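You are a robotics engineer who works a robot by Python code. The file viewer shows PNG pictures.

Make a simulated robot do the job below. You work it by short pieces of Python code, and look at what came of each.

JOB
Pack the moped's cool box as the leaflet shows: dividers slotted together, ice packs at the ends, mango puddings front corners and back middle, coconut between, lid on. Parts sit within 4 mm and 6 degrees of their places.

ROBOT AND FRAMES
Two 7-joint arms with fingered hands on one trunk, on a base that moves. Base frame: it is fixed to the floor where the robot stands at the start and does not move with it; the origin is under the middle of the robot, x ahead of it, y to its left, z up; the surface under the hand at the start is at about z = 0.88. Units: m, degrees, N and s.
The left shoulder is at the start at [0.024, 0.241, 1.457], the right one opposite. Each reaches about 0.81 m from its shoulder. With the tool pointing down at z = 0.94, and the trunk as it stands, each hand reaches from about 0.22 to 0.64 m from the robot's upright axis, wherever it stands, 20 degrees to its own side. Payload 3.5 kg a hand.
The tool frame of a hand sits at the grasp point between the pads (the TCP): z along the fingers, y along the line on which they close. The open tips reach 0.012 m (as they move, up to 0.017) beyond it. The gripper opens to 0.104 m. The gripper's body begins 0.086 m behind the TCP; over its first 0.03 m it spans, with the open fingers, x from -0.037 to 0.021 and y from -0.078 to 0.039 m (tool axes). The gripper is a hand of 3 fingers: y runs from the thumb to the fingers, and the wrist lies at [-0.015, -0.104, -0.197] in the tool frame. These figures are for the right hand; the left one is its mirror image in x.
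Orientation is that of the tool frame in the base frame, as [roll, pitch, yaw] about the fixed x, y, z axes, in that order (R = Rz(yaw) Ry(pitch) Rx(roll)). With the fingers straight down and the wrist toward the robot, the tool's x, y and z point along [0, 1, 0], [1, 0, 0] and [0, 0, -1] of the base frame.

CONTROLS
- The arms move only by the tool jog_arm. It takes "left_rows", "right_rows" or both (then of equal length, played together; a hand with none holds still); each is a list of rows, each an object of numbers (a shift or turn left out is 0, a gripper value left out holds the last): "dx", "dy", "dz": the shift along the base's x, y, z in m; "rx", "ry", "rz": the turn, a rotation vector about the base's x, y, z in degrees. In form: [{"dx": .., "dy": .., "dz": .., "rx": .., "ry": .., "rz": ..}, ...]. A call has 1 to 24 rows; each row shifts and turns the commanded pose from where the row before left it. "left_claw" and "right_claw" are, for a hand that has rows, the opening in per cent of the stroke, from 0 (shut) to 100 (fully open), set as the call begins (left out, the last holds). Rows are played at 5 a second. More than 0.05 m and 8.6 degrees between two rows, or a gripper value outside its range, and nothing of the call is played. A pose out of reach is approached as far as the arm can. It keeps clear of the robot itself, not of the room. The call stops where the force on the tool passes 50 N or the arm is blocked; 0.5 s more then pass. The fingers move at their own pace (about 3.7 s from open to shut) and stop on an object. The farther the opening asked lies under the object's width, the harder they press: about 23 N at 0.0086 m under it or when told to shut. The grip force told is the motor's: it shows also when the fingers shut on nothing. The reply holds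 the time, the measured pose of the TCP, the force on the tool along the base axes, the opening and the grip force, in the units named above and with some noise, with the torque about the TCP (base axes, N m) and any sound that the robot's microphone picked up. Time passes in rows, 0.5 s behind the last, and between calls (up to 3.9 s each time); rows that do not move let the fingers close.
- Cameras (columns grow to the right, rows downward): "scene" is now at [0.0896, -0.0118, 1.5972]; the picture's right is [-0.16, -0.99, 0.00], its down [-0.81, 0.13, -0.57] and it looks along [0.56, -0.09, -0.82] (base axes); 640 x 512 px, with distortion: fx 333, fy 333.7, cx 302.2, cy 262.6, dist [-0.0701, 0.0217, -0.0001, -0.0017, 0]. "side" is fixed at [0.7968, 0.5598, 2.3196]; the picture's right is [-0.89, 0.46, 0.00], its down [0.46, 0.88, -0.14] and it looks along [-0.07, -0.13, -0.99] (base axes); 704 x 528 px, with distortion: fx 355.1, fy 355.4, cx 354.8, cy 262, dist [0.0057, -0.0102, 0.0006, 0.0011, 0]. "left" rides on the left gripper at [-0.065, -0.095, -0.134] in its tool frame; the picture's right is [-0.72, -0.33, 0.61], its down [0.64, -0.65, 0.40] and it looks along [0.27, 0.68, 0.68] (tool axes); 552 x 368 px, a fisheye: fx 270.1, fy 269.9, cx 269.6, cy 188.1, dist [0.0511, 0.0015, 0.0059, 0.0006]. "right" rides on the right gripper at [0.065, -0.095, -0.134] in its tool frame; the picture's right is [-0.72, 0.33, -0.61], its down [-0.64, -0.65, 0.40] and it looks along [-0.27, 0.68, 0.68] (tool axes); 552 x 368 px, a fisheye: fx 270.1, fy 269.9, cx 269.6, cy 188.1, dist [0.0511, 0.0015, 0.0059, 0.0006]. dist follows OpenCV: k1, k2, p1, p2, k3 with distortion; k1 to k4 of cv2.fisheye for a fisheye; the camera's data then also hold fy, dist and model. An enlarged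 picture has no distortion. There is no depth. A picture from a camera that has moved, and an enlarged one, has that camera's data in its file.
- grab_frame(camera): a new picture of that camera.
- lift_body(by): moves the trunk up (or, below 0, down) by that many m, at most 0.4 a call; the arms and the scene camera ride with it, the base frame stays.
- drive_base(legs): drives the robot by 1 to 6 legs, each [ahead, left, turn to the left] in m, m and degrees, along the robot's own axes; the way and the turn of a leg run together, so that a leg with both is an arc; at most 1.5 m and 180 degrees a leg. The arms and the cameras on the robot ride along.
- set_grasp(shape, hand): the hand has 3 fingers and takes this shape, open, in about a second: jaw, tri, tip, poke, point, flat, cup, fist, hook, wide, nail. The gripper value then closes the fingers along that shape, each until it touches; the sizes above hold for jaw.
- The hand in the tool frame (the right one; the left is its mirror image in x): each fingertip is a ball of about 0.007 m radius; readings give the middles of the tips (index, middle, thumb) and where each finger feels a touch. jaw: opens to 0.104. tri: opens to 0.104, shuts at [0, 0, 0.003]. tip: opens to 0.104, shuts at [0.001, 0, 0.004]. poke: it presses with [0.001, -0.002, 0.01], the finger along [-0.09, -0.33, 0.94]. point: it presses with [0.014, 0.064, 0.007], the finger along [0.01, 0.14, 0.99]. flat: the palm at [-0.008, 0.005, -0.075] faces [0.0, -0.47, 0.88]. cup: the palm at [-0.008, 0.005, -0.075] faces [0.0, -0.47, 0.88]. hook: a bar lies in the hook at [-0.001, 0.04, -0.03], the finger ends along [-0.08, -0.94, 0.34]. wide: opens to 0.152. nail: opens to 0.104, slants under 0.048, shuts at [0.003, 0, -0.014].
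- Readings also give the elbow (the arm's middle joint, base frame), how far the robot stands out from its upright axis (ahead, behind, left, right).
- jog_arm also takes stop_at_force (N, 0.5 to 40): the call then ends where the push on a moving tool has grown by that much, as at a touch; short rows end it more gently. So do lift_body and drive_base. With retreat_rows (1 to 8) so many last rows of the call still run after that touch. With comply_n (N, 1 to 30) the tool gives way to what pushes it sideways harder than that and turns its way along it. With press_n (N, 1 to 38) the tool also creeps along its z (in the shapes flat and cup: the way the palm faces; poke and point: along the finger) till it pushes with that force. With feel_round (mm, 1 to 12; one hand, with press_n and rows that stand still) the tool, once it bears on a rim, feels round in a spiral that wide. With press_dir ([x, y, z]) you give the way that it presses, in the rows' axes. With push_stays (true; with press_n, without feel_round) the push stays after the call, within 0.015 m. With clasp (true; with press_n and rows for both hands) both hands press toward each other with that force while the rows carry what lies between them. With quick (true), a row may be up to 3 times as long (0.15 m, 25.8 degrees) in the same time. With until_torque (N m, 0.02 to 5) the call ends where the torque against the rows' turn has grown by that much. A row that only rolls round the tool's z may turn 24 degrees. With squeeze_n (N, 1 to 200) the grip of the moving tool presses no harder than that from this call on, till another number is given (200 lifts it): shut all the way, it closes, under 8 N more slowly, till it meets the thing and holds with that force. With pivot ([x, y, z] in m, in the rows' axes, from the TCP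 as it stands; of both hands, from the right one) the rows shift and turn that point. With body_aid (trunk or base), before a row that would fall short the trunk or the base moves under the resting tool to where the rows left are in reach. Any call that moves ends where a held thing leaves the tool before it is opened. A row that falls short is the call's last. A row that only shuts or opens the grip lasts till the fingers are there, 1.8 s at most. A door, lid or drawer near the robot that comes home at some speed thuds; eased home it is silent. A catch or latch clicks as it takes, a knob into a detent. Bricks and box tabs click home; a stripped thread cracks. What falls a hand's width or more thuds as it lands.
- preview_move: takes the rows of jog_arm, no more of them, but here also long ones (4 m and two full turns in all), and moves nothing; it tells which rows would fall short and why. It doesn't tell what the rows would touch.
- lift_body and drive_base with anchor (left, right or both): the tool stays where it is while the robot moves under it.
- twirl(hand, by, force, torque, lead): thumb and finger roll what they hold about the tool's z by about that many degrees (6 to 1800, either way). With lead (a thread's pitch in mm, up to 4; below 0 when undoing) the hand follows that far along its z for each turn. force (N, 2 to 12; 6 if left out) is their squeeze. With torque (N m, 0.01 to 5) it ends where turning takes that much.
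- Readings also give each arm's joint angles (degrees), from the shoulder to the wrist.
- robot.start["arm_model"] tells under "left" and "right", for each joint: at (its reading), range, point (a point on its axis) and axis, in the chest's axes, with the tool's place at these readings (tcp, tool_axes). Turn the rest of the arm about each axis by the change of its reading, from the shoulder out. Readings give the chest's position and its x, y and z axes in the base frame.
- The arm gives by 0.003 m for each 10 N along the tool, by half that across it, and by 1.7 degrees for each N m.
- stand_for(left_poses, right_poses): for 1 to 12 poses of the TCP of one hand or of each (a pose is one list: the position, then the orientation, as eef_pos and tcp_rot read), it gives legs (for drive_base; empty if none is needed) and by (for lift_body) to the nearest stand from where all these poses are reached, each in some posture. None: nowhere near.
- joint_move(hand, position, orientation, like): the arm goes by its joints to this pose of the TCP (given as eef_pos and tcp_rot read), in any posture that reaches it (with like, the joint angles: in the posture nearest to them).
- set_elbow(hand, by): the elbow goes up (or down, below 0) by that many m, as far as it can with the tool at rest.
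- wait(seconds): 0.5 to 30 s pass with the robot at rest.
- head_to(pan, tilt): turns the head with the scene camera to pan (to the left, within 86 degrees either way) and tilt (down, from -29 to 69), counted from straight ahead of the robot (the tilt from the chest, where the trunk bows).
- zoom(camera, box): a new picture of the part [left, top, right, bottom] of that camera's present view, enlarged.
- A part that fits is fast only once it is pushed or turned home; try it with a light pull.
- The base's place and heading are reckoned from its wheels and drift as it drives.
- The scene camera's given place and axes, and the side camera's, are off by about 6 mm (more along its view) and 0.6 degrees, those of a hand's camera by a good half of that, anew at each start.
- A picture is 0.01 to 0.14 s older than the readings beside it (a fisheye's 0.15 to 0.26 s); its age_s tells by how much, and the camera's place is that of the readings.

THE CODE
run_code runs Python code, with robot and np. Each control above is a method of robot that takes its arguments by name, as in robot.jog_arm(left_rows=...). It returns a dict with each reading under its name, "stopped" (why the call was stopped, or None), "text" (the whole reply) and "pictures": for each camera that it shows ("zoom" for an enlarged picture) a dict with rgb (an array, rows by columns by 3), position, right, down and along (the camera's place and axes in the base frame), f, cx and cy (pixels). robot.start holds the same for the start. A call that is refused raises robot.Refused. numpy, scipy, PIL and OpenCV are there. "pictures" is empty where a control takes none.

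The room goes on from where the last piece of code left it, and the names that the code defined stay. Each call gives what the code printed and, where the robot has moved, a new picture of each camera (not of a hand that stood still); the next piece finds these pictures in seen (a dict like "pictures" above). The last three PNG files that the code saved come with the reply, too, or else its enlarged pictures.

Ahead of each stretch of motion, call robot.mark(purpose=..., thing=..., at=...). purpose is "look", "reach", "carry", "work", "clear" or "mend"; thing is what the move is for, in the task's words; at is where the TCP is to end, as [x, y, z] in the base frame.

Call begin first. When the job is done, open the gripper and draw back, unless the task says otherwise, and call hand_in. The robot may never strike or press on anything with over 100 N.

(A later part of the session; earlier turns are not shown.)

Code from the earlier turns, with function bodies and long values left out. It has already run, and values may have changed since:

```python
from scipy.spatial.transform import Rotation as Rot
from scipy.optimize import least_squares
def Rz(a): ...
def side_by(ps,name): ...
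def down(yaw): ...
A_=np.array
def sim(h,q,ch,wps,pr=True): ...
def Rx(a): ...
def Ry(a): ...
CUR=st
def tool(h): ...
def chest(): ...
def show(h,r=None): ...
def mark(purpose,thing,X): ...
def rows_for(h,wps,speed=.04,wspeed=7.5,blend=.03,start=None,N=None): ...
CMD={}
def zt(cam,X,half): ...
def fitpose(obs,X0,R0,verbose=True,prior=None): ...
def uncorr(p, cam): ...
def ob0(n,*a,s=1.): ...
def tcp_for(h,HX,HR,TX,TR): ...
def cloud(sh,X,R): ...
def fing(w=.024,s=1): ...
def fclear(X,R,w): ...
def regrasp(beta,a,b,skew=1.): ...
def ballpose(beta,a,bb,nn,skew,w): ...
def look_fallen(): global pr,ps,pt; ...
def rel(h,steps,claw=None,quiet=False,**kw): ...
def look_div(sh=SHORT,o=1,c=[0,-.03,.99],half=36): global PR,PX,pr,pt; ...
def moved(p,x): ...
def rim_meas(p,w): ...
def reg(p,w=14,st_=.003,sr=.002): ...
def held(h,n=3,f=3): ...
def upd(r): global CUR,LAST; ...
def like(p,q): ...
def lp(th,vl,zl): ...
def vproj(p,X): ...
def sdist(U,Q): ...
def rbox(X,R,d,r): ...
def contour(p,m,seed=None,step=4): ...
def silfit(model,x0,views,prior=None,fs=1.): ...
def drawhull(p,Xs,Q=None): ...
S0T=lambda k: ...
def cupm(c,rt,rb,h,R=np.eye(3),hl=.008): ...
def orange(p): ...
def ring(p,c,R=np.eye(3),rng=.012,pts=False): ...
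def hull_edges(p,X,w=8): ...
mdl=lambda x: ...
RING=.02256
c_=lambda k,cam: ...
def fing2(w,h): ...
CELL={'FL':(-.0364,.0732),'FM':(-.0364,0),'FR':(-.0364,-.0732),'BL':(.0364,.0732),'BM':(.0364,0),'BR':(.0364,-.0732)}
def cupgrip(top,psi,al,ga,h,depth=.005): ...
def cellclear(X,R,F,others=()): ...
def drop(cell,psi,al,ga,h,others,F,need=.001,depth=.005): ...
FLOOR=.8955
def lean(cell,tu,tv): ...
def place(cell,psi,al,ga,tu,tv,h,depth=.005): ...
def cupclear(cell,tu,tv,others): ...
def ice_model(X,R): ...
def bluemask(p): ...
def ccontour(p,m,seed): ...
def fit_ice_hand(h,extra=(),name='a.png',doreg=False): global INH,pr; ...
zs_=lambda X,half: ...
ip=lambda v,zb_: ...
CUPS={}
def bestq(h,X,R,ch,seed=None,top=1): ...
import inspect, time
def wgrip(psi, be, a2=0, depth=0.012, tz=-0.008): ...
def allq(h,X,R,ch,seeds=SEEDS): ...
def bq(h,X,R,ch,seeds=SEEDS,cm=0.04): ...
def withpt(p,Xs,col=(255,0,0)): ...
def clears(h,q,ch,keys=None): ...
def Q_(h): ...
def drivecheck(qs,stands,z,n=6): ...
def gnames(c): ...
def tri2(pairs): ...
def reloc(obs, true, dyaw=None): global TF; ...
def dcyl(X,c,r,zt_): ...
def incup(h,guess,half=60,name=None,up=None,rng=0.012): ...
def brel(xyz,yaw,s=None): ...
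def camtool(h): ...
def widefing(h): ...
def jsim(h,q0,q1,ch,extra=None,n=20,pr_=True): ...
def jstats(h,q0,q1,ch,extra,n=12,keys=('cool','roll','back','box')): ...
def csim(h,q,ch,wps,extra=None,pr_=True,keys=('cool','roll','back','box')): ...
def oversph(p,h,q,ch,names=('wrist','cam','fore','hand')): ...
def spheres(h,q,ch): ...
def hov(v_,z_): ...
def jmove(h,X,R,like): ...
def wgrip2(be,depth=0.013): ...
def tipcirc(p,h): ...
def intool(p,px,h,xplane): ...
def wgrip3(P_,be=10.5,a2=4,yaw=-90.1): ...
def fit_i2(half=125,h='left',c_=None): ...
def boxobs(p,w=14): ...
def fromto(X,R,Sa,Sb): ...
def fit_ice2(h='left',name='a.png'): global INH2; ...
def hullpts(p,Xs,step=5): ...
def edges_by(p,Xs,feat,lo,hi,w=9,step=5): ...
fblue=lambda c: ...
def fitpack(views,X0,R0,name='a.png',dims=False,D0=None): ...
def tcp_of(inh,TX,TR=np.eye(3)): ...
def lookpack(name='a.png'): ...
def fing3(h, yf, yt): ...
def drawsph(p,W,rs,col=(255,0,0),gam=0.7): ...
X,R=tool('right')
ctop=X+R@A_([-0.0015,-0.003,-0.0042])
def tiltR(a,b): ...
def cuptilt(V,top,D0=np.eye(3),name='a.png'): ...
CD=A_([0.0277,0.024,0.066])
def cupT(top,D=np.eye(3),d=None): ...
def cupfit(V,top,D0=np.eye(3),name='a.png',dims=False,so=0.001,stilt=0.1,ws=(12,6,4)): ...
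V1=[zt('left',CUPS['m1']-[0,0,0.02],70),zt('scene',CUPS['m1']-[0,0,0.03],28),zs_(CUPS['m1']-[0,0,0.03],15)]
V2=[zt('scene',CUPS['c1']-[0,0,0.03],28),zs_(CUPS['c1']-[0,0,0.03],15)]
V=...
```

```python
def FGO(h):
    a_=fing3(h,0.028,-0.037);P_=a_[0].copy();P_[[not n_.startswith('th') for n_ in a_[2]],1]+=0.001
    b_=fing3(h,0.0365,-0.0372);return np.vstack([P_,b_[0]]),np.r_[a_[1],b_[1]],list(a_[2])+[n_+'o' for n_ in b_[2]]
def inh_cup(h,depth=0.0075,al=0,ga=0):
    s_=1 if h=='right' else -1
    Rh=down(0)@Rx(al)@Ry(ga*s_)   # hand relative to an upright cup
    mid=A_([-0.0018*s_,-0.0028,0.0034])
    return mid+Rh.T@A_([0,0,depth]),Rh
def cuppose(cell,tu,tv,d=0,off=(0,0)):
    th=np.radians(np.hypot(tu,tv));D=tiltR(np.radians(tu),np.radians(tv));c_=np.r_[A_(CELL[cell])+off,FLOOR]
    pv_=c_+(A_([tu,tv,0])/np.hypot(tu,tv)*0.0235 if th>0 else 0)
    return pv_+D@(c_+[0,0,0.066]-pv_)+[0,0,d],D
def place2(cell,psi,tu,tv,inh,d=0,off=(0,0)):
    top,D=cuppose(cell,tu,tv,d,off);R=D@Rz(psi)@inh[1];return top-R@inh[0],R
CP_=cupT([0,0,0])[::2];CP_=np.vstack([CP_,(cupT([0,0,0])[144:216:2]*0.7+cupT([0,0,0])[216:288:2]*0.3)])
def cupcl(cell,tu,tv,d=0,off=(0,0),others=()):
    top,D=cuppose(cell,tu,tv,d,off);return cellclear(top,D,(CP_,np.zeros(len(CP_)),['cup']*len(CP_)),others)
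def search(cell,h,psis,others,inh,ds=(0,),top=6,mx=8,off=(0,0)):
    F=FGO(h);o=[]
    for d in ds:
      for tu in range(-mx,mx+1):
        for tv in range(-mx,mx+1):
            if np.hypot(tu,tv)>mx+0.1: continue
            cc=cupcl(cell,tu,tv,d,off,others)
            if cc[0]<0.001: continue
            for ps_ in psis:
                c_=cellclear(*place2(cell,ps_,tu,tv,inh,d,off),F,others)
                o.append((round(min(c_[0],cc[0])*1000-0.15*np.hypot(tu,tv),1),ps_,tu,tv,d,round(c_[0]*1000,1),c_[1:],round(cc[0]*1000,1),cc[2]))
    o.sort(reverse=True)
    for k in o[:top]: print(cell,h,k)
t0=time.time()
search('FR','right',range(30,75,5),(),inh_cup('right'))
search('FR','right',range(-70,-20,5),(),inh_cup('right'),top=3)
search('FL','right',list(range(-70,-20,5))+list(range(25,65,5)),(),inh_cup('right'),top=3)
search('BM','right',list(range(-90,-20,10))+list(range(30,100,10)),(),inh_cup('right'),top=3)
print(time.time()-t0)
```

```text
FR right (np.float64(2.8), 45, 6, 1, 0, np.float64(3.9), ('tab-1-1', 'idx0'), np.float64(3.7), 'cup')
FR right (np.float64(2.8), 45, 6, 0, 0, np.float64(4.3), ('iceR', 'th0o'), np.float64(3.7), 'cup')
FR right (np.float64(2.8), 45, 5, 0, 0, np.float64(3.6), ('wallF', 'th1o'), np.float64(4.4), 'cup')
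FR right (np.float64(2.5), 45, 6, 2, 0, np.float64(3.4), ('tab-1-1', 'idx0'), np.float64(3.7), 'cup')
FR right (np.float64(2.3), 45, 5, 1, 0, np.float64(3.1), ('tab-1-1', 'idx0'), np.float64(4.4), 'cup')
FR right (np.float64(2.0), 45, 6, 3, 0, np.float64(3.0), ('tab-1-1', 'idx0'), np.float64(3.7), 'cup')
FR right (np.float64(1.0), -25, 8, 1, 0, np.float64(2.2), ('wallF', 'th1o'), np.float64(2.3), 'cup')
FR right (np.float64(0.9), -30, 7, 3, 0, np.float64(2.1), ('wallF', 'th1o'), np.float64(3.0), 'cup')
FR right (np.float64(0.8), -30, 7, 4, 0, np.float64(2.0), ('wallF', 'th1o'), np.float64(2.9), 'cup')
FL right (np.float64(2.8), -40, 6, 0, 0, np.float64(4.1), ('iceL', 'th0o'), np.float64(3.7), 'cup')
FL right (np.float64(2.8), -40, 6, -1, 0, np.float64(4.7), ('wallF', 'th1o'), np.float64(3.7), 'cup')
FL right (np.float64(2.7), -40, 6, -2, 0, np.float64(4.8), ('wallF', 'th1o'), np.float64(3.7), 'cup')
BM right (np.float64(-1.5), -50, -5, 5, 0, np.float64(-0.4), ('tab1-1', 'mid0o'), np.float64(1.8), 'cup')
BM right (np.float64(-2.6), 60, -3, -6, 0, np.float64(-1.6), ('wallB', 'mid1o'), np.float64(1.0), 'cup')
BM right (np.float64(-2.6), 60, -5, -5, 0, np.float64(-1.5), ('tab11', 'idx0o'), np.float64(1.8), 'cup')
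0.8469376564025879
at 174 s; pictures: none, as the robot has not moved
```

```python
IL=inh_cup('left',0.006);IR=inh_cup('right',0.006)
search('FL','left',range(-65,-25,5),('FR',),IL,top=3)
search('BM','left',range(-155,-95,5),('FR','FL'),IL,top=4)
search('BL','left',range(-155,-95,5),('FR','FL','BM'),IL,top=4)
search('FM','left',range(-65,-25,5),('FR','FL','BM','BL'),IL,top=4)
search('BR','right',range(100,160,5),('FR','FL','BM','BL'),IR,top=3)
search('BR','left',range(-160,-100,5),('FR','FL','BM','BL'),IL,top=3)
ch=chest()
XF,RF=place2('FL',-45,5,-1,IL);XB,RB=place2('BM',-130,-5,0,IL);XL,RL=place2('BL',-130,-5,-1,IL)
_=sim('left',Q_('left'),ch,[('up',A_([-0.01,0.14,1.02]),down(-80)),('m1',CUPS['m1']+[0,0,.05],down(-45)),('m1',CUPS['m1'],down(-45)),('m1up',CUPS['m1']+[0,-0.01,.12],down(-45)),('FLh',XF+[0,0,0.1],RF),('FL',XF,RF),('up',XF+[0,0,0.06],RF),('m2',CUPS['m2']+[0,0,.06],down(0)),('m2',CUPS['m2'],down(0)),('m2up',CUPS['m2']+[0,-0.04,.12],down(-15)),('BMh',XB+[0,0,0.1],RB),('BM',XB,RB),('up',XB+[0,0,0.06],RB),('c1',CUPS['c1']+[0,0,.06],down(-20)),('c1',CUPS['c1'],down(-20)),('c1up',CUPS['c1']+[-0.03,-0.02,.12],down(-35)),('BLh',XL+[0,0,0.1],RL),('BL',XL,RL)])
I3=(A_([-0.0022,-0.0028,-0.0042]),down(0));XR,RR=place2('FR',45,5,1,I3)
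_=sim('right',Q_('right'),ch,[('FRh',XR+[0,0,0.1],RR),('FR',XR,RR)])
print(rows_for('right',[(XR+[0,0,0.1],RR)])[:2])
```

```text
FL left (np.float64(3.0), -45, 5, 0, 0, np.float64(3.7), ('wallF', 'th1o'), np.float64(4.4), 'cup')
FL left (np.float64(2.8), -45, 6, 0, 0, np.float64(4.6), ('tab-11', 'idx0'), np.float64(3.7), 'cup')
FL left (np.float64(2.8), -45, 6, -1, 0, np.float64(4.0), ('tab-11', 'idx0'), np.float64(3.7), 'cup')
BM left (np.float64(-0.7), -135, -5, -4, 0, np.float64(0.2), ('ltab', 'idx0'), np.float64(1.8), 'cup')
BM left (np.float64(-0.7), -135, -5, -5, 0, np.float64(0.4), ('tab1-1', 'mid0'), np.float64(1.8), 'cup')
BM left (np.float64(-1.0), -140, -3, -6, 0, np.float64(0.0), ('ltab', 'idx0'), np.float64(1.0), 'cup')
BM left (np.float64(-1.1), -135, -1, 0, 0, np.float64(-1.0), ('ltab', 'idx0'), np.float64(5.7), 'cup')
BL left (np.float64(2.1), -140, -5, -3, 0, np.float64(2.9), ('cupFL', 'idx0o'), np.float64(3.9), 'cup')
BL left (np.float64(2.0), -140, -5, -4, 0, np.float64(3.3), ('tab11', 'mid0'), np.float64(2.9), 'cup')
BL left (np.float64(1.9), -135, -7, -1, 0, np.float64(3.0), ('cupFL', 'idx0o'), np.float64(3.0), 'cup')
BL left (np.float64(1.9), -135, -7, -2, 0, np.float64(3.2), ('tab11', 'mid0'), np.float64(3.0), 'cup')
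FM left (np.float64(-0.6), -45, 4, -5, 0, np.float64(0.3), ('ltab', 'mid0'), np.float64(2.0), 'cup')
FM left (np.float64(-0.7), -50, 1, 1, 0, np.float64(-0.5), ('tab-1-1', 'idx0o'), np.float64(5.7), 'cup')
FM left (np.float64(-0.9), -45, 5, -5, 0, np.float64(0.2), ('ltab', 'mid0'), np.float64(1.8), 'cup')
FM left (np.float64(-0.9), -50, 1, 2, 0, np.float64(-0.5), ('ltab', 'mid0'), np.float64(4.9), 'cup')
BR right (np.float64(2.1), 140, -5, 3, 0, np.float64(2.9), ('cupFR', 'idx0o'), np.float64(3.9), 'cup')
BR right (np.float64(2.0), 140, -5, 4, 0, np.float64(3.3), ('tab1-1', 'mid0'), np.float64(2.9), 'cup')
BR right (np.float64(1.9), 135, -7, 2, 0, np.float64(3.2), ('tab1-1', 'mid0'), np.float64(3.0), 'cup')
BR left (np.float64(-1.0), -140, -3, 5, 0, np.float64(-0.2), ('wallB', 'th1o'), np.float64(2.0), 'cup')
BR left (np.float64(-1.0), -140, -4, 5, 0, np.float64(-0.0), ('iceR', 'mid1o'), np.float64(2.0), 'cup')
BR left (np.float64(-1.2), -140, -3, 6, 0, np.float64(-0.2), ('wallB', 'th1o'), np.float64(1.0), 'cup')
  up [ 34.  57. -73. 112.  58. -37. -13.] err 0.000 marg 32.0 (0.071, 'hand', 'box') elbow [-0.11  0.49  1.32]
  m1 [ -4.  68. -51. 124.   6. -34.  46.] err 0.000 marg 20.0 (0.085, 'hand', 'box') elbow [-0.21  0.55  1.33]
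  m1 [ -4.  61. -53. 113.   3. -29.  45.] err 0.000 marg 26.0 (0.064, 'hand', 'box') elbow [-0.22  0.53  1.3 ]
  m1up [ -0.  75. -49. 137.  13. -43.  47.] err 0.000 marg 7.0 (0.08, 'hand', 'box') elbow [-0.19  0.56  1.37]
  FLh [ 20.  37. -56. 125.  21. -72.  36.] err 0.000 marg 8.0 (0.129, 'hand', 'box') elbow [-0.14  0.42  1.23]
  FL [ 15.  34. -60. 107.  13. -55.  34.] err 0.000 marg 25.0 (0.029, 'hand', 'box') elbow [-0.17  0.41  1.22]
  up [ 17.  36. -58. 118.  17. -65.  35.] err 0.000 marg 26.0 (0.059, 'hand', 'box') elbow [-0.16  0.42  1.23]
  m2 [  3.  54. -35. 109.  11. -57.  64.] err 0.000 marg 25.0 (0.049, 'hand', 'cool') elbow [-0.19  0.51  1.28]
  m2 [  3.  48. -38.  97.   5. -49.  65.] err 0.000 marg 41.0 (0.04, 'hand', 'cool') elbow [-0.2   0.48  1.25]
  m2up [ 12.  60. -38. 118.  23. -58.  52.] err 0.000 marg 26.0 (0.048, 'hand', 'cool') elbow [-0.17  0.52  1.31]
  BMh [ 52.  23. -72.  82.  85. -68. -69.] err 0.000 marg 27.0 (0.098, 'hand', 'cool') elbow [-0.03  0.32  1.3 ]
  BM [ 46.  16. -73.  62.  85. -61. -85.] err 0.000 marg 39.0 (0.028, 'hand', 'box') elbow [-0.06  0.28  1.26]
  up [ 49.  21. -73.  75.  85. -65. -75.] err 0.000 marg 42.0 (0.058, 'hand', 'box') elbow [-0.04  0.31  1.28]
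  c1 [ 40.  33. -52.  65.  37. -43.  24.] err 0.000 marg 47.0 (0.045, 'hand', 'roll') elbow [-0.07  0.38  1.28]
  c1 [ 40.  26. -54.  48.  39. -32.  18.] err 0.000 marg 46.0 (0.036, 'hand', 'roll') elbow [-0.07  0.35  1.26]
  c1up [ 43.  41. -54.  81.  49. -49.  13.] err 0.000 marg 54.0 (0.048, 'hand', 'roll') elbow [-0.07  0.42  1.3 ]
  BLh [ 49.  35. -70.  91.  87. -70. -72.] err 0.000 marg 45.0 (0.105, 'fore', 'cool') elbow [-0.05  0.38  1.3 ]
  BL [ 43.  27. -72.  72.  86. -62. -86.] err 0.000 marg 48.0 (0.028, 'hand', 'box') elbow [-0.06  0.35  1.27]
  FRh [ 16.  15. -37. 108.  34. -80. -16.] err 0.000 marg 11.0 (0.077, 'elbow', 'rwall') elbow [-0.32 -0.26  1.19]
  FR [ 12.  13. -39.  90.  33. -62. -25.] err 0.000 marg 36.0 (0.027, 'hand', 'box') elbow [-0.34 -0.25  1.18]
[{'dx': -0.00163, 'dy': 0.0082, 'dz': -0.00724, 'rx': 0.10347, 'ry': 0.23391, 'rz': 2.70866}, {'dx': -0.00406, 'dy': 0.02049, 'dz': -0.0181, 'rx': 0.25867, 'ry': 0.58479, 'rz': 6.77169}]
at 174 s; pictures: none, as the robot has not moved
```

```python
def go2(wl,wr,lclaw=None,rclaw=None,speed=0.04,wspeed=7.5,blend=0.03,**kw):
    W={'left':wl,'right':wr};rows={h:rows_for(h,W[h],speed=speed,wspeed=wspeed,blend=blend) for h in W}
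    N=max(len(v) for v in rows.values())
    for h in W:
        if len(rows[h])<N: rows[h]=rows_for(h,W[h],speed=speed,wspeed=wspeed,blend=blend,N=N)
    assert len(rows['left'])==len(rows['right'])<=24,[len(v) for v in rows.values()]
    if lclaw is not None: kw['left_claw']=lclaw
    if rclaw is not None: kw['right_claw']=rclaw
    r=robot.jog_arm(left_rows=rows['left'],right_rows=rows['right'],**kw);upd(r);CMD.clear();show('left',r);show('right',r);return r
print(CMD)
M1=ring(zt('left',CUPS['m1'],60),CUPS['m1']);print(M1)
def cupgrab(top,psi,inh):
    R=Rz(psi)@inh[1];return A_(top)-R@(inh[0]*[1,0.4,1]),R
G1=cupgrab(CUPS['m1'],-45,IL)
mark('carry','mango pudding',XR)
X,R=tool('left')
r=go2([(X+[-0.003,0.004,0.022],R),(G1[0]+[0.006,-0.02,0.075],Rz(-8)@G1[1]),(G1[0]+[0,0,0.045],G1[1])],[(XR+[0,0,0.105],RR)],lclaw=50,blend=0.02)
```

```text
{'left': (array([0.4503, 0.0286, 1.0618]), array([[ 0.9748, -0.0901,  0.2041],
       [-0.0667, -0.9907, -0.1189],
       [ 0.2129,  0.1023, -0.9717]]))}
(array([-0.0506,  0.2353,  0.945 ]), np.float64(0.02262147086063803), 65)
left tcp [-0.0534  0.2378  0.9868] rot [ -0.4  -0.3 -45.2] F [ 0.1 -0.2 -0.6] T [ 0.   -0.02  0.  ] w 0.0765 0.1 q [-10.  65. -45. 122.   9. -33.  40.] (0.092, 'hand', 'box') t 176.3
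   stopped: None {'right_touch': [[0.0044, 0.024, 0.004], [-0.0092, 0.0227, 0.0047], [-0.001, -0.0311, 0.003]], "left joints allow a turn about the tool's z of": [20.0, -130.0], "right joints allow a turn about the tool's z of": [60.0, -180.0]}
right tcp [-0.0299 -0.069   1.0642] rot [ 2.9  4.  45.3] F [-0.3 -0.1 -1.5] T [ 0.02 -0.01  0.03] w 0.0472 8.6 q [ 16.  15. -36. 109.  35. -80. -15.] (0.098, 'elbow', 'rwall') t 176.3
   stopped: None {'right_touch': [[0.0044, 0.024, 0.004], [-0.0092, 0.0227, 0.0047], [-0.001, -0.0311, 0.003]], "left joints allow a turn about the tool's z of": [20.0, -130.0], "right joints allow a turn about the tool's z of": [60.0, -180.0]}
at 176 s; pictures: scene, right, left, side, 611_zoom.png
```

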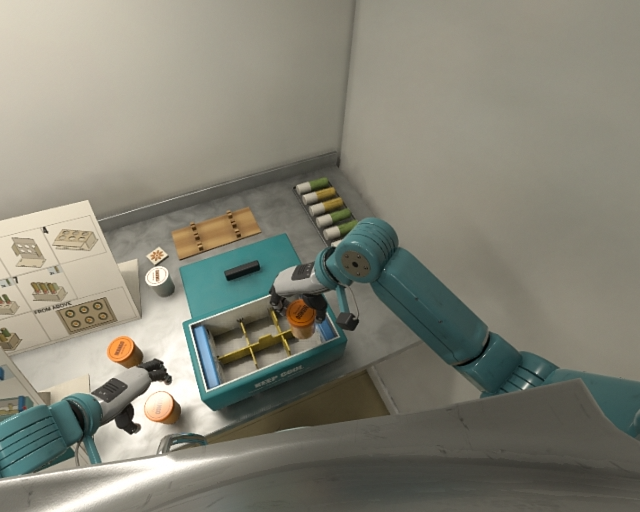

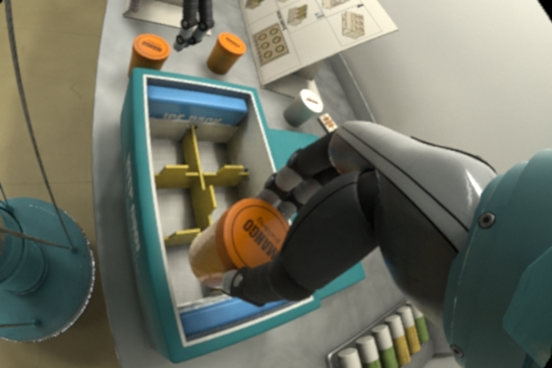

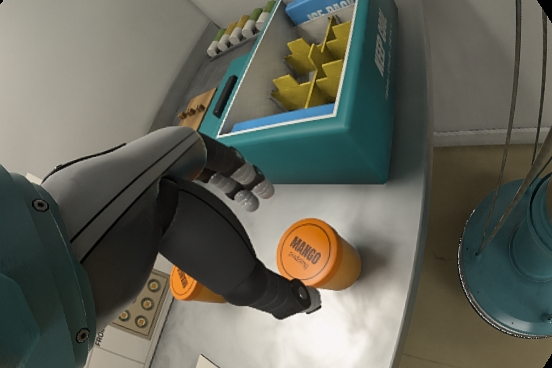

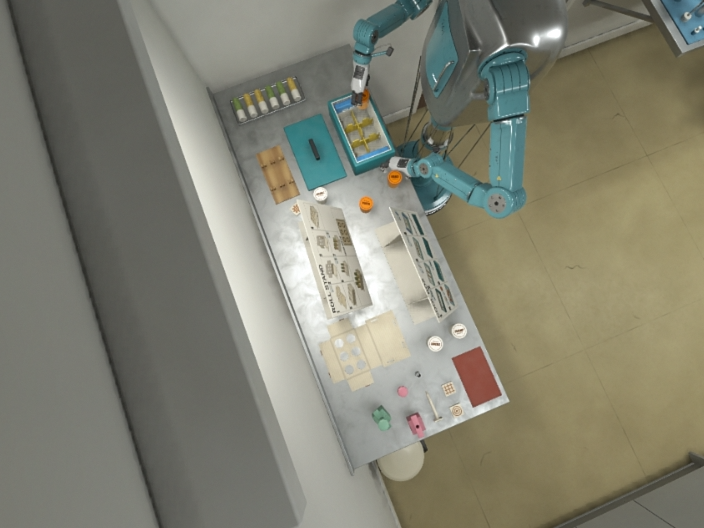

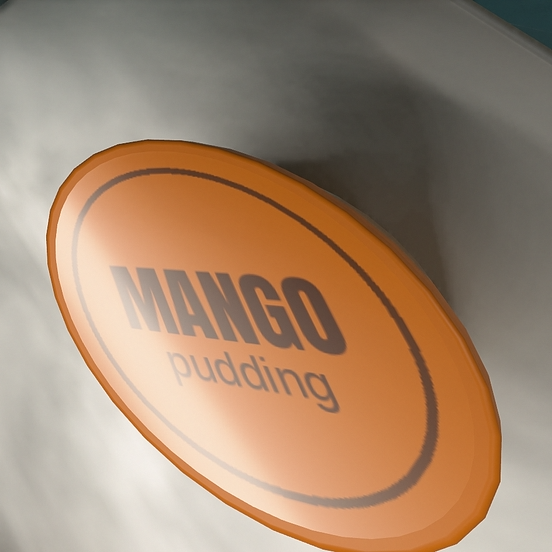

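```python
def regcam(cam):
    if cam=='scene': return reg(zt('scene',A_([0,0,0.98]),100),14,0.01,0.01)
    return reg(zt(cam,A_([0,0,0.98]),160),14,0.005,0.005)
def lookcup(h,inh,cams=None,name='a.png',top=None,D=None):
    if top is None:
        X,R=tool(h);top=X+R@inh[0];D=R@inh[1].T;D=tiltR(D[0,2],D[1,2])
    prs=[];V=[]
    for cam in cams or (h,'scene','side'):
        try:
            pp=zs_(top-[0,0,0.015],16) if cam=='side' else like(zt(cam,top-[0,0,0.02],32 if cam=='scene' else 72),regcam(cam))
            V.append(pp);c_,rr_,n_=ring(pp,top,D,0.008);print(' ',cam,np.round((c_-top)*1000,1),'r %.5f'%rr_,n_)
            if n_>=20 and abs(rr_-RING)<0.0009: prs.append((pp,c_))
        except Exception as ex: print(' ',cam,'no',repr(ex)[:60])
    T_=top
    if prs:
        A=np.eye(3)*0.02;b=top*0.02
        for p_,c_ in prs:
            d=c_-p_['position'];d/=np.linalg.norm(d);M=np.eye(3)-np.outer(d,d);A+=M;b=b+M@p_['position']
        T_=np.linalg.solve(A,b)
    print('expected',top,'seen',T_,'diff mm',np.round((T_-top)*1000,1),'tilt',np.round(np.degrees(D[:2,2]),1),'bottom',T_-D[:,2]*0.066)
    if name: side_by([drawhull(p_,[cupT(T_,D)]) for p_ in V],name)
    return T_,D,V
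T_,D_,V=lookcup('right',I3);print('target',cuppose('FR',5,1)[0])
M1=incup('left',CUPS['m1'])
```

```text
reg right 139 shift mm [ 0.9 -0.8  0.3] rot [-0.11  0.3   0.21] rms px 0.03
  right [-1.3 -0.4  0.1] r 0.02266 43
reg scene 123 shift mm [-4.4 -1.  -1.9] rot [-0.02 -0.33  0.27] rms px 0.05
  scene [-1.7 -0.1  0.1] r 0.02259 58
  side [-2.4 -1.4  0.2] r 0.02253 35
expected [-0.03   -0.0725  1.0685] seen [-0.032  -0.0729  1.0697] diff mm [-2.1 -0.4  1.2] tilt [4.9 0.8] bottom [-0.0376 -0.0738  1.0039]
target [-0.0306 -0.072   0.9633]
ring [-0.0483  0.2361  0.945 ] r 0.02261 68 scaled [-0.0486  0.2362  0.9454] in tool mm [ 2.7  4.5 41.8] [ 2.6  4.3 41.4]
at 176 s; pictures: a.png
```

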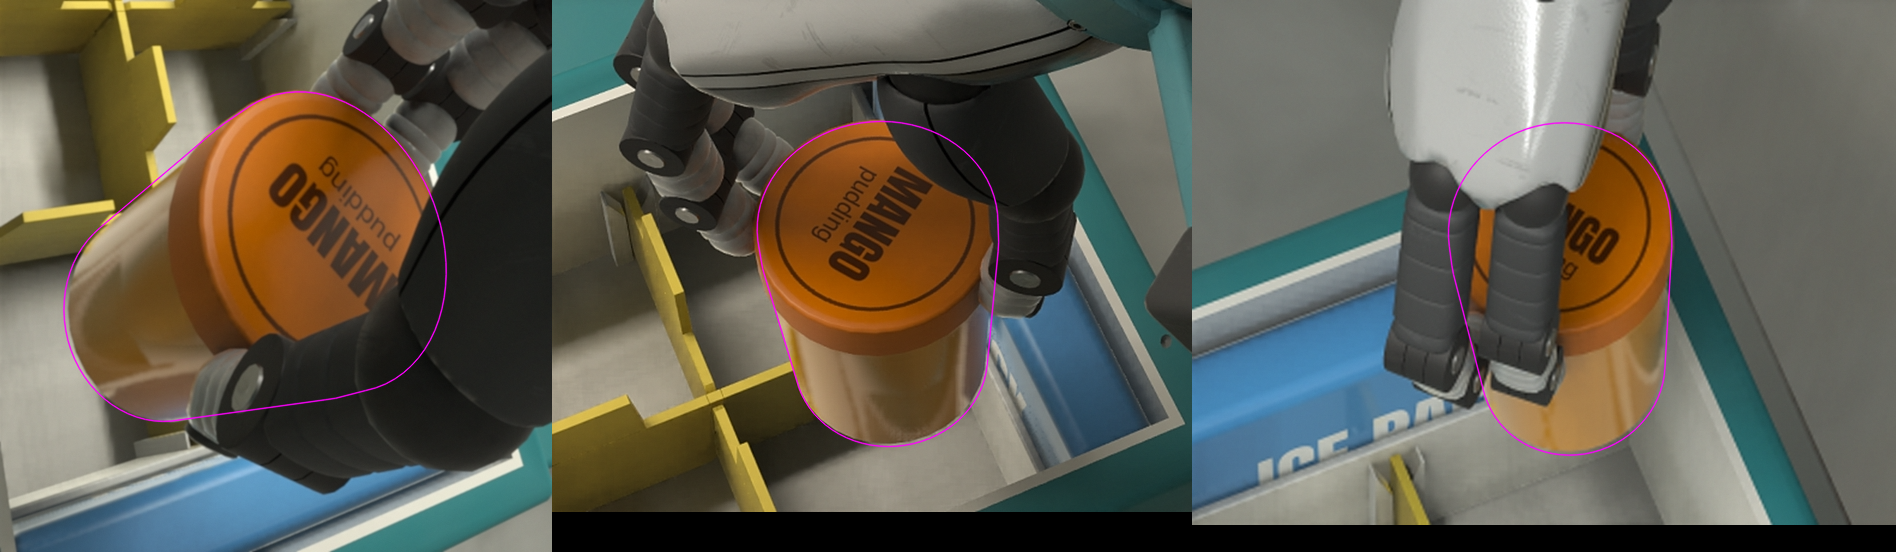

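```python
dl=cuppose('FR',5,1)[0]-T_;X,R=tool('right');XRf=X+dl
G1=cupgrab([-0.0486,0.2361,0.9452],-45,IL)
r=go2([(G1[0]+[0,0,0.025],G1[1]),G1],[(XRf+[0,0,0.08],RR),(XRf+[0,0,0.016],RR)],speed=0.016,blend=0.01)
T_,D_,V=lookcup('right',I3);print('target',cuppose('FR',5,1)[0])
M1=incup('left',A_([-0.0486,0.2361,0.9452]))
```

```text
left tcp [-0.0475  0.2328  0.9435] rot [  0.1   0.1 -44.8] F [-0.4 -0.3  0.4] T [ 0.02  0.   -0.03] w 0.0765 0.0 q [ -8.  58. -47. 112.   7. -30.  38.] (0.06, 'hand', 'box') t 178.0
   stopped: None {'right_touch': [[0.0038, 0.0238, 0.0041], [-0.0087, 0.0235, 0.0041], [-0.0011, -0.0307, 0.0028]], "left joints allow a turn about the tool's z of": [30.0, -110.0], "right joints allow a turn about the tool's z of": [40.0, -100.0]}
right tcp [-0.0289 -0.0682  0.9734] rot [ 2.7  4.5 45.2] F [ 1.4  0.4 -1.2] T [ 0.   -0.05  0.01] w 0.0471 9.0 q [ 13.  14. -39.  94.  33. -65. -23.] (0.043, 'hand', 'box') t 178.0
   stopped: None {'right_touch': [[0.0038, 0.0238, 0.0041], [-0.0087, 0.0235, 0.0041], [-0.0011, -0.0307, 0.0028]], "left joints allow a turn about the tool's z of": [30.0, -110.0], "right joints allow a turn about the tool's z of": [40.0, -100.0]}
reg right 121 shift mm [-0.5 -1.5  1.9] rot [0.09 0.04 0.22] rms px 0.02
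  right [ 0.2  0.4 -0. ] r 0.02301 44
reg scene 129 shift mm [-3.  -1.8 -0.5] rot [ 0.03 -0.19  0.32] rms px 0.04
  scene [-1.3 -0.7  0.1] r 0.02256 56
  side [-2.3 -1.5  0.2] r 0.02253 34
expected [-0.0289 -0.0716  0.9777] seen [-0.0308 -0.0718  0.9801] diff mm [-1.9 -0.2  2.4] tilt [5.1 1.3] bottom [-0.0366 -0.0732  0.9144]
target [-0.0306 -0.072   0.9633]
ring [-0.0471  0.2356  0.9452] r 0.02260 50 scaled [-0.0472  0.2356  0.9454] in tool mm [ 2.3 -1.6 -1.7] [ 2.2 -1.8 -1.9]
at 178 s; pictures: scene, right, left, side, a.png
```

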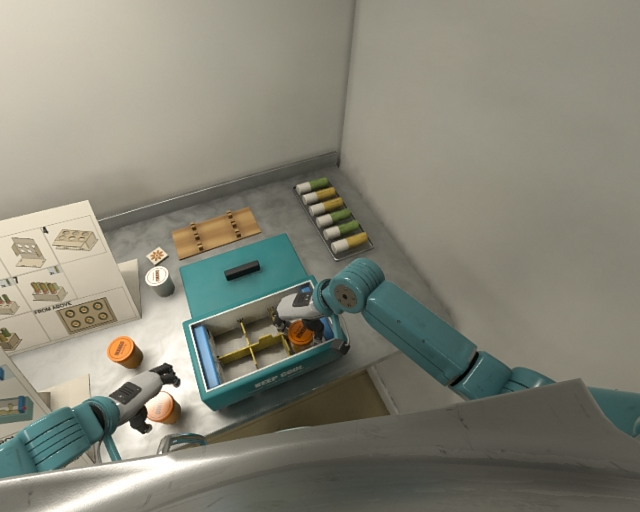

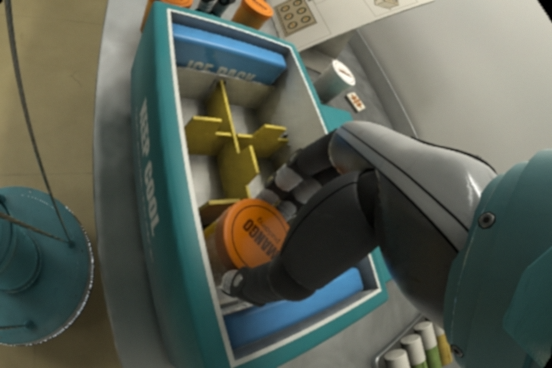

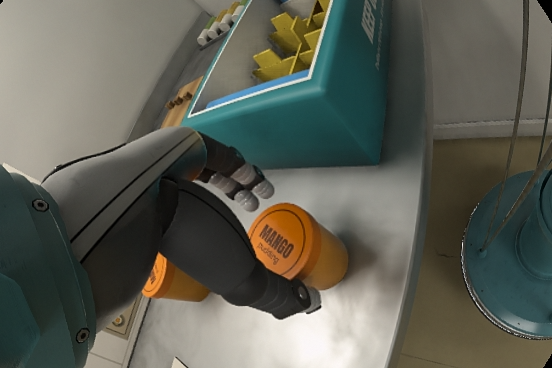

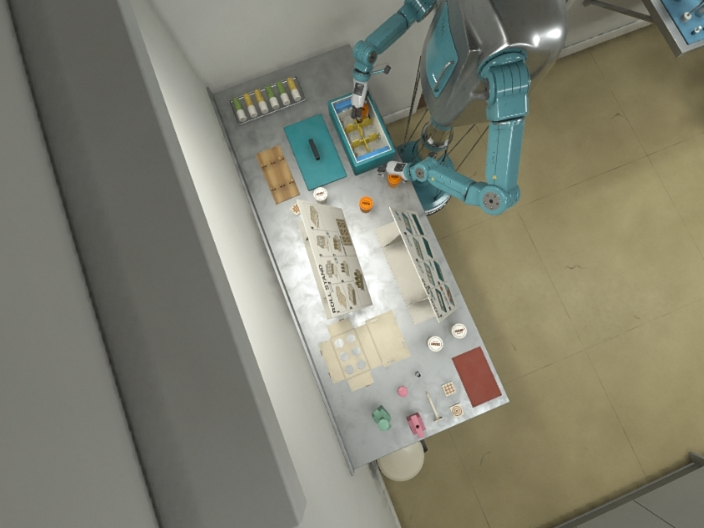

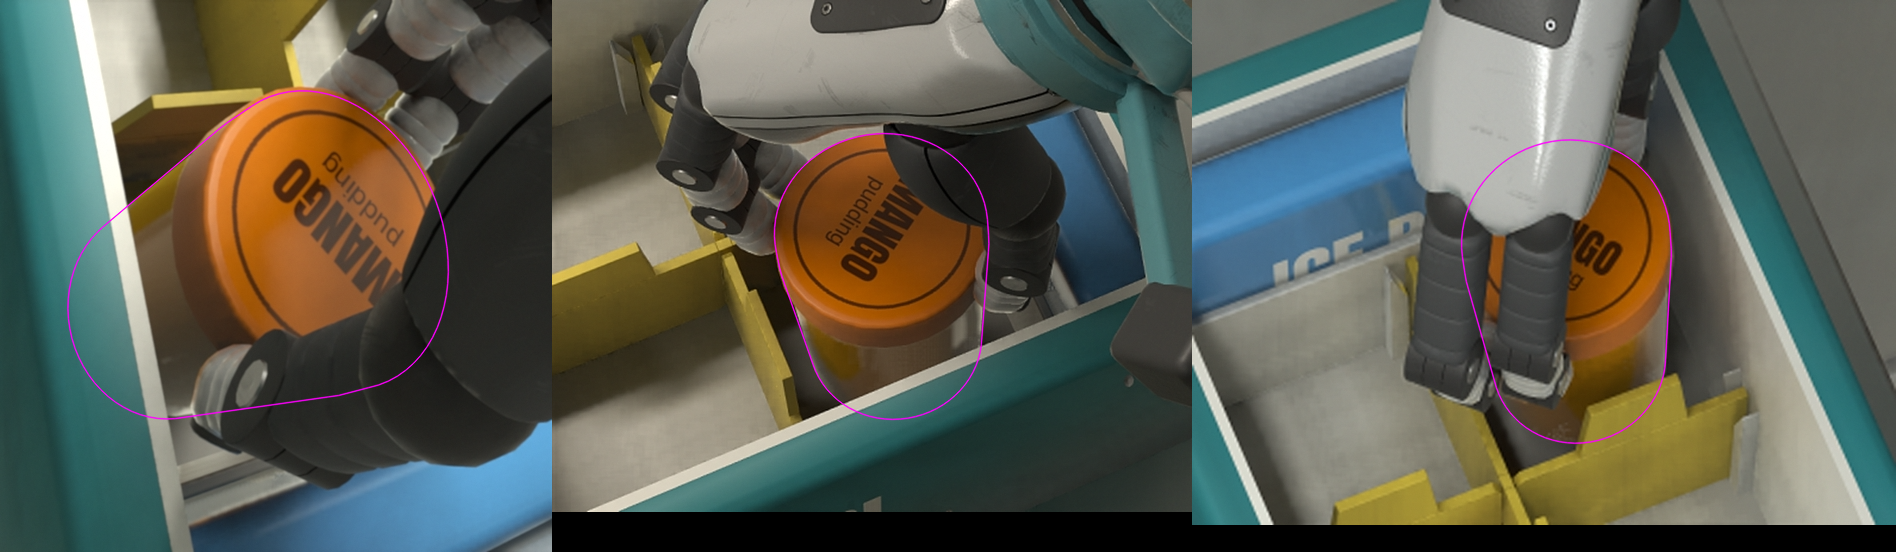

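```python
r=rel('right',[[0.0002,0,-0.004],[0,0,-0.004],[0,0,-0.004],[0,0,-0.003],[0,0,-0.0022],[0,0,0],[0,0,0]],stop_at_force=3)
T_,D_,V=lookcup('right',I3);print('target',cuppose('FR',5,1)[0])
```

```text
right tcp [-0.0289 -0.0685  0.957 ] rot [ 2.7  4.5 45.2] F [-0.9 -0.4 -0.2] T [0.04 0.   0.02] w 0.0471 8.8 q [ 13.  14. -40.  90.  34. -62. -24.] (0.026, 'hand', 'box') t 179.6
   stopped: None {'left_mean force': [-0.4, -0.24, 0.31], 'right_mean force': [-0.01, 0.05, -1.24], 'right_touch': [[0.0041, 0.024, 0.0047], [-0.0085, 0.0224, 0.0039], [-0.0012, -0.0311, 0.003]], "right joints allow a turn about the tool's z of": [40.0, -90.0]}
reg right 110 shift mm [-0.4  0.6  0.7] rot [-0.03  0.02  0.22] rms px 0.03
  right [ 0.4  1.1 -0.1] r 0.02296 44
reg scene 128 shift mm [-3.  -1.4 -0.5] rot [ 0.   -0.18  0.3 ] rms px 0.04
  scene [-0.9 -0.2  0.1] r 0.02255 54
  side [-1.7 -0.8  0.2] r 0.02247 33
expected [-0.029  -0.0719  0.9613] seen [-0.0304 -0.0715  0.9635] diff mm [-1.4  0.4  2.2] tilt [5.1 1.3] bottom [-0.0362 -0.0729  0.8978]
target [-0.0306 -0.072   0.9633]
at 180 s; pictures: scene, right, side, a.png
```

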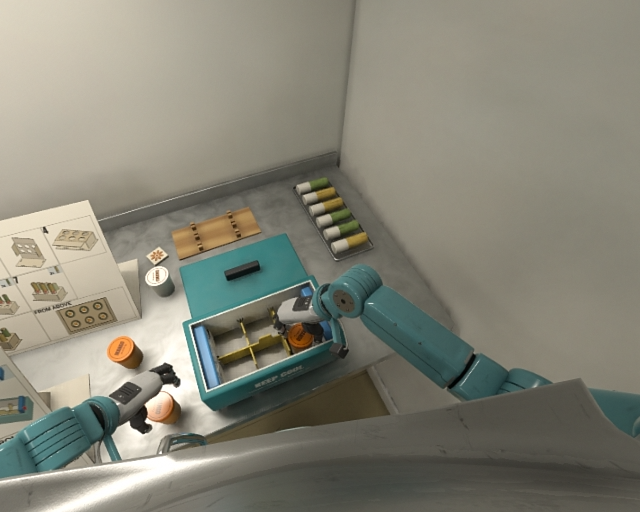

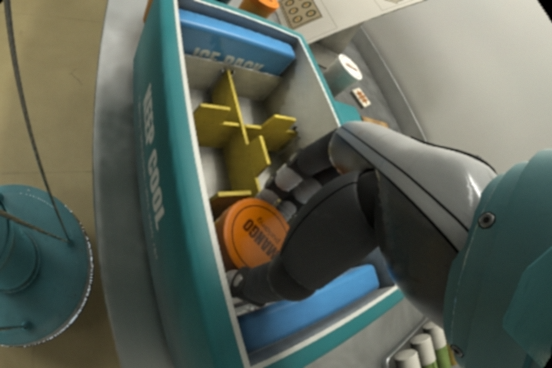

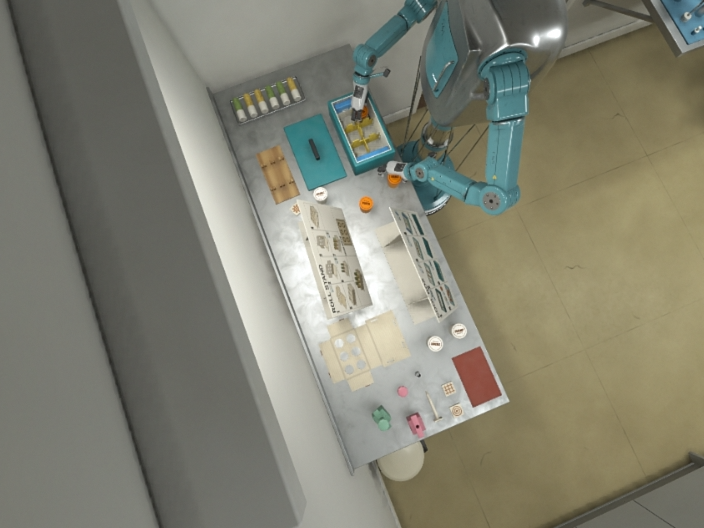

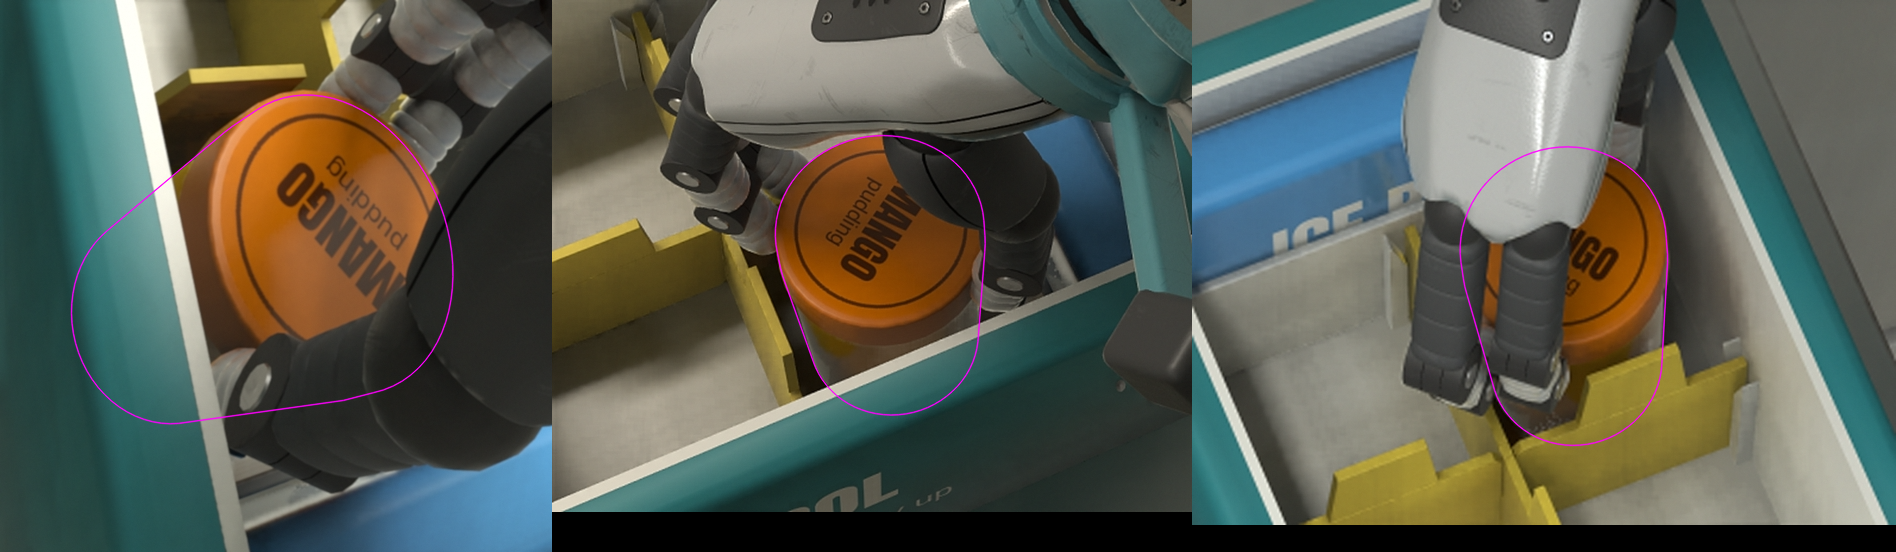

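```python
r=rel('right',[[0,0,-0.0015],[0,0,0],[0,0,0]])
mark('clear','mango pudding',tool('right')[0]+[0,0,0.05])
r=rel('right',[[0,0,0]],claw=57);print(CUR['right_fingertips'])
top_=np.r_[CELL['FR'],0.9615]
T_,D_,V=lookcup('right',I3,top=top_+[0.003,0.001,0],D=np.eye(3),name='b.png')
r=rel('right',[[0,0,0.003],[0,0,0.003],[0,0,0.003],[0,0,0.003],[0,0,0.004],[0,0,0.008],[0,0,0.012]])
T_,D_,V=lookcup('right',I3,top=top_,D=np.eye(3))
```

```text
right tcp [-0.029  -0.0682  0.9566] rot [ 2.7  4.3 45.2] F [-0.6 -0.8  1.5] T [ 0.   -0.03 -0.01] w 0.0471 9.0 q [ 13.  14. -40.  90.  34. -62. -24.] (0.026, 'hand', 'box') t 180.3
   stopped: None {'left_mean force': [-0.3, -0.09, 0.21], 'right_mean force': [-0.25, 0.0, 1.68], 'right_touch': [[0.0042, 0.0235, 0.0043], [-0.0087, 0.023, 0.0043], [-0.0012, -0.031, 0.0024]], "right joints allow a turn about the tool's z of": [40.0, -90.0]}
right tcp [-0.0282 -0.0693  0.9564] rot [ 2.7  4.4 45.2] F [-0.  -0.8 -0.5] T [-0.02  0.01 -0.02] w 0.0596 0.1 q [ 13.  14. -40.  90.  34. -62. -24.] (0.025, 'hand', 'box') t 181.8
   stopped: None {'left_mean force': [0.06, 0.27, 0.08], 'right_mean force': [-0.18, 0.09, 0.44], "right joints allow a turn about the tool's z of": [40.0, -90.0]}
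[[0.0069, 0.036, 0.0039], [-0.0106, 0.0355, 0.0045], [0.0002, -0.0387, 0.003]]
reg right 109 shift mm [0.5 0.4 2.1] rot [-0.02  0.02  0.25] rms px 0.05
  right [1.8 2.  0. ] r 0.02251 48
reg scene 127 shift mm [-4.2 -1.  -1.9] rot [-0.01 -0.32  0.29] rms px 0.03
  scene [1.6 1.8 0. ] r 0.02247 56
  side [2.  1.5 0. ] r 0.02255 36
expected [-0.0334 -0.0722  0.9615] seen [-0.0316 -0.0704  0.9616] diff mm [1.8 1.8 0.1] tilt [0. 0.] bottom [-0.0316 -0.0704  0.8956]
right tcp [-0.0294 -0.0683  0.9923] rot [ 2.6  4.5 45.2] F [-0.8  0.6  0.2] T [-0.02  0.04 -0.03] w 0.0587 0.0 q [ 14.  15. -39.  97.  33. -68. -21.] (0.061, 'hand', 'box') t 183.8
   stopped: None {"right joints allow a turn about the tool's z of": [50.0, -120.0]}
reg right 121 shift mm [-0.1 -0.1 -0.5] rot [ 0.04 -0.04  0.23] rms px 0.02
  right [4.8 3.2 0. ] r 0.02246 56
reg scene 132 shift mm [-3.8 -1.2 -1.2] rot [-0.01 -0.27  0.29] rms px 0.05
  scene [4.6 2.8 0. ] r 0.02248 72
  side [4.9 2.6 0. ] r 0.02248 41
expected [-0.0364 -0.0732  0.9615] seen [-0.0317 -0.0703  0.9617] diff mm [4.7 2.9 0.2] tilt [0. 0.] bottom [-0.0317 -0.0703  0.8957]
at 184 s; pictures: scene, right, side, b.png, a.png
```

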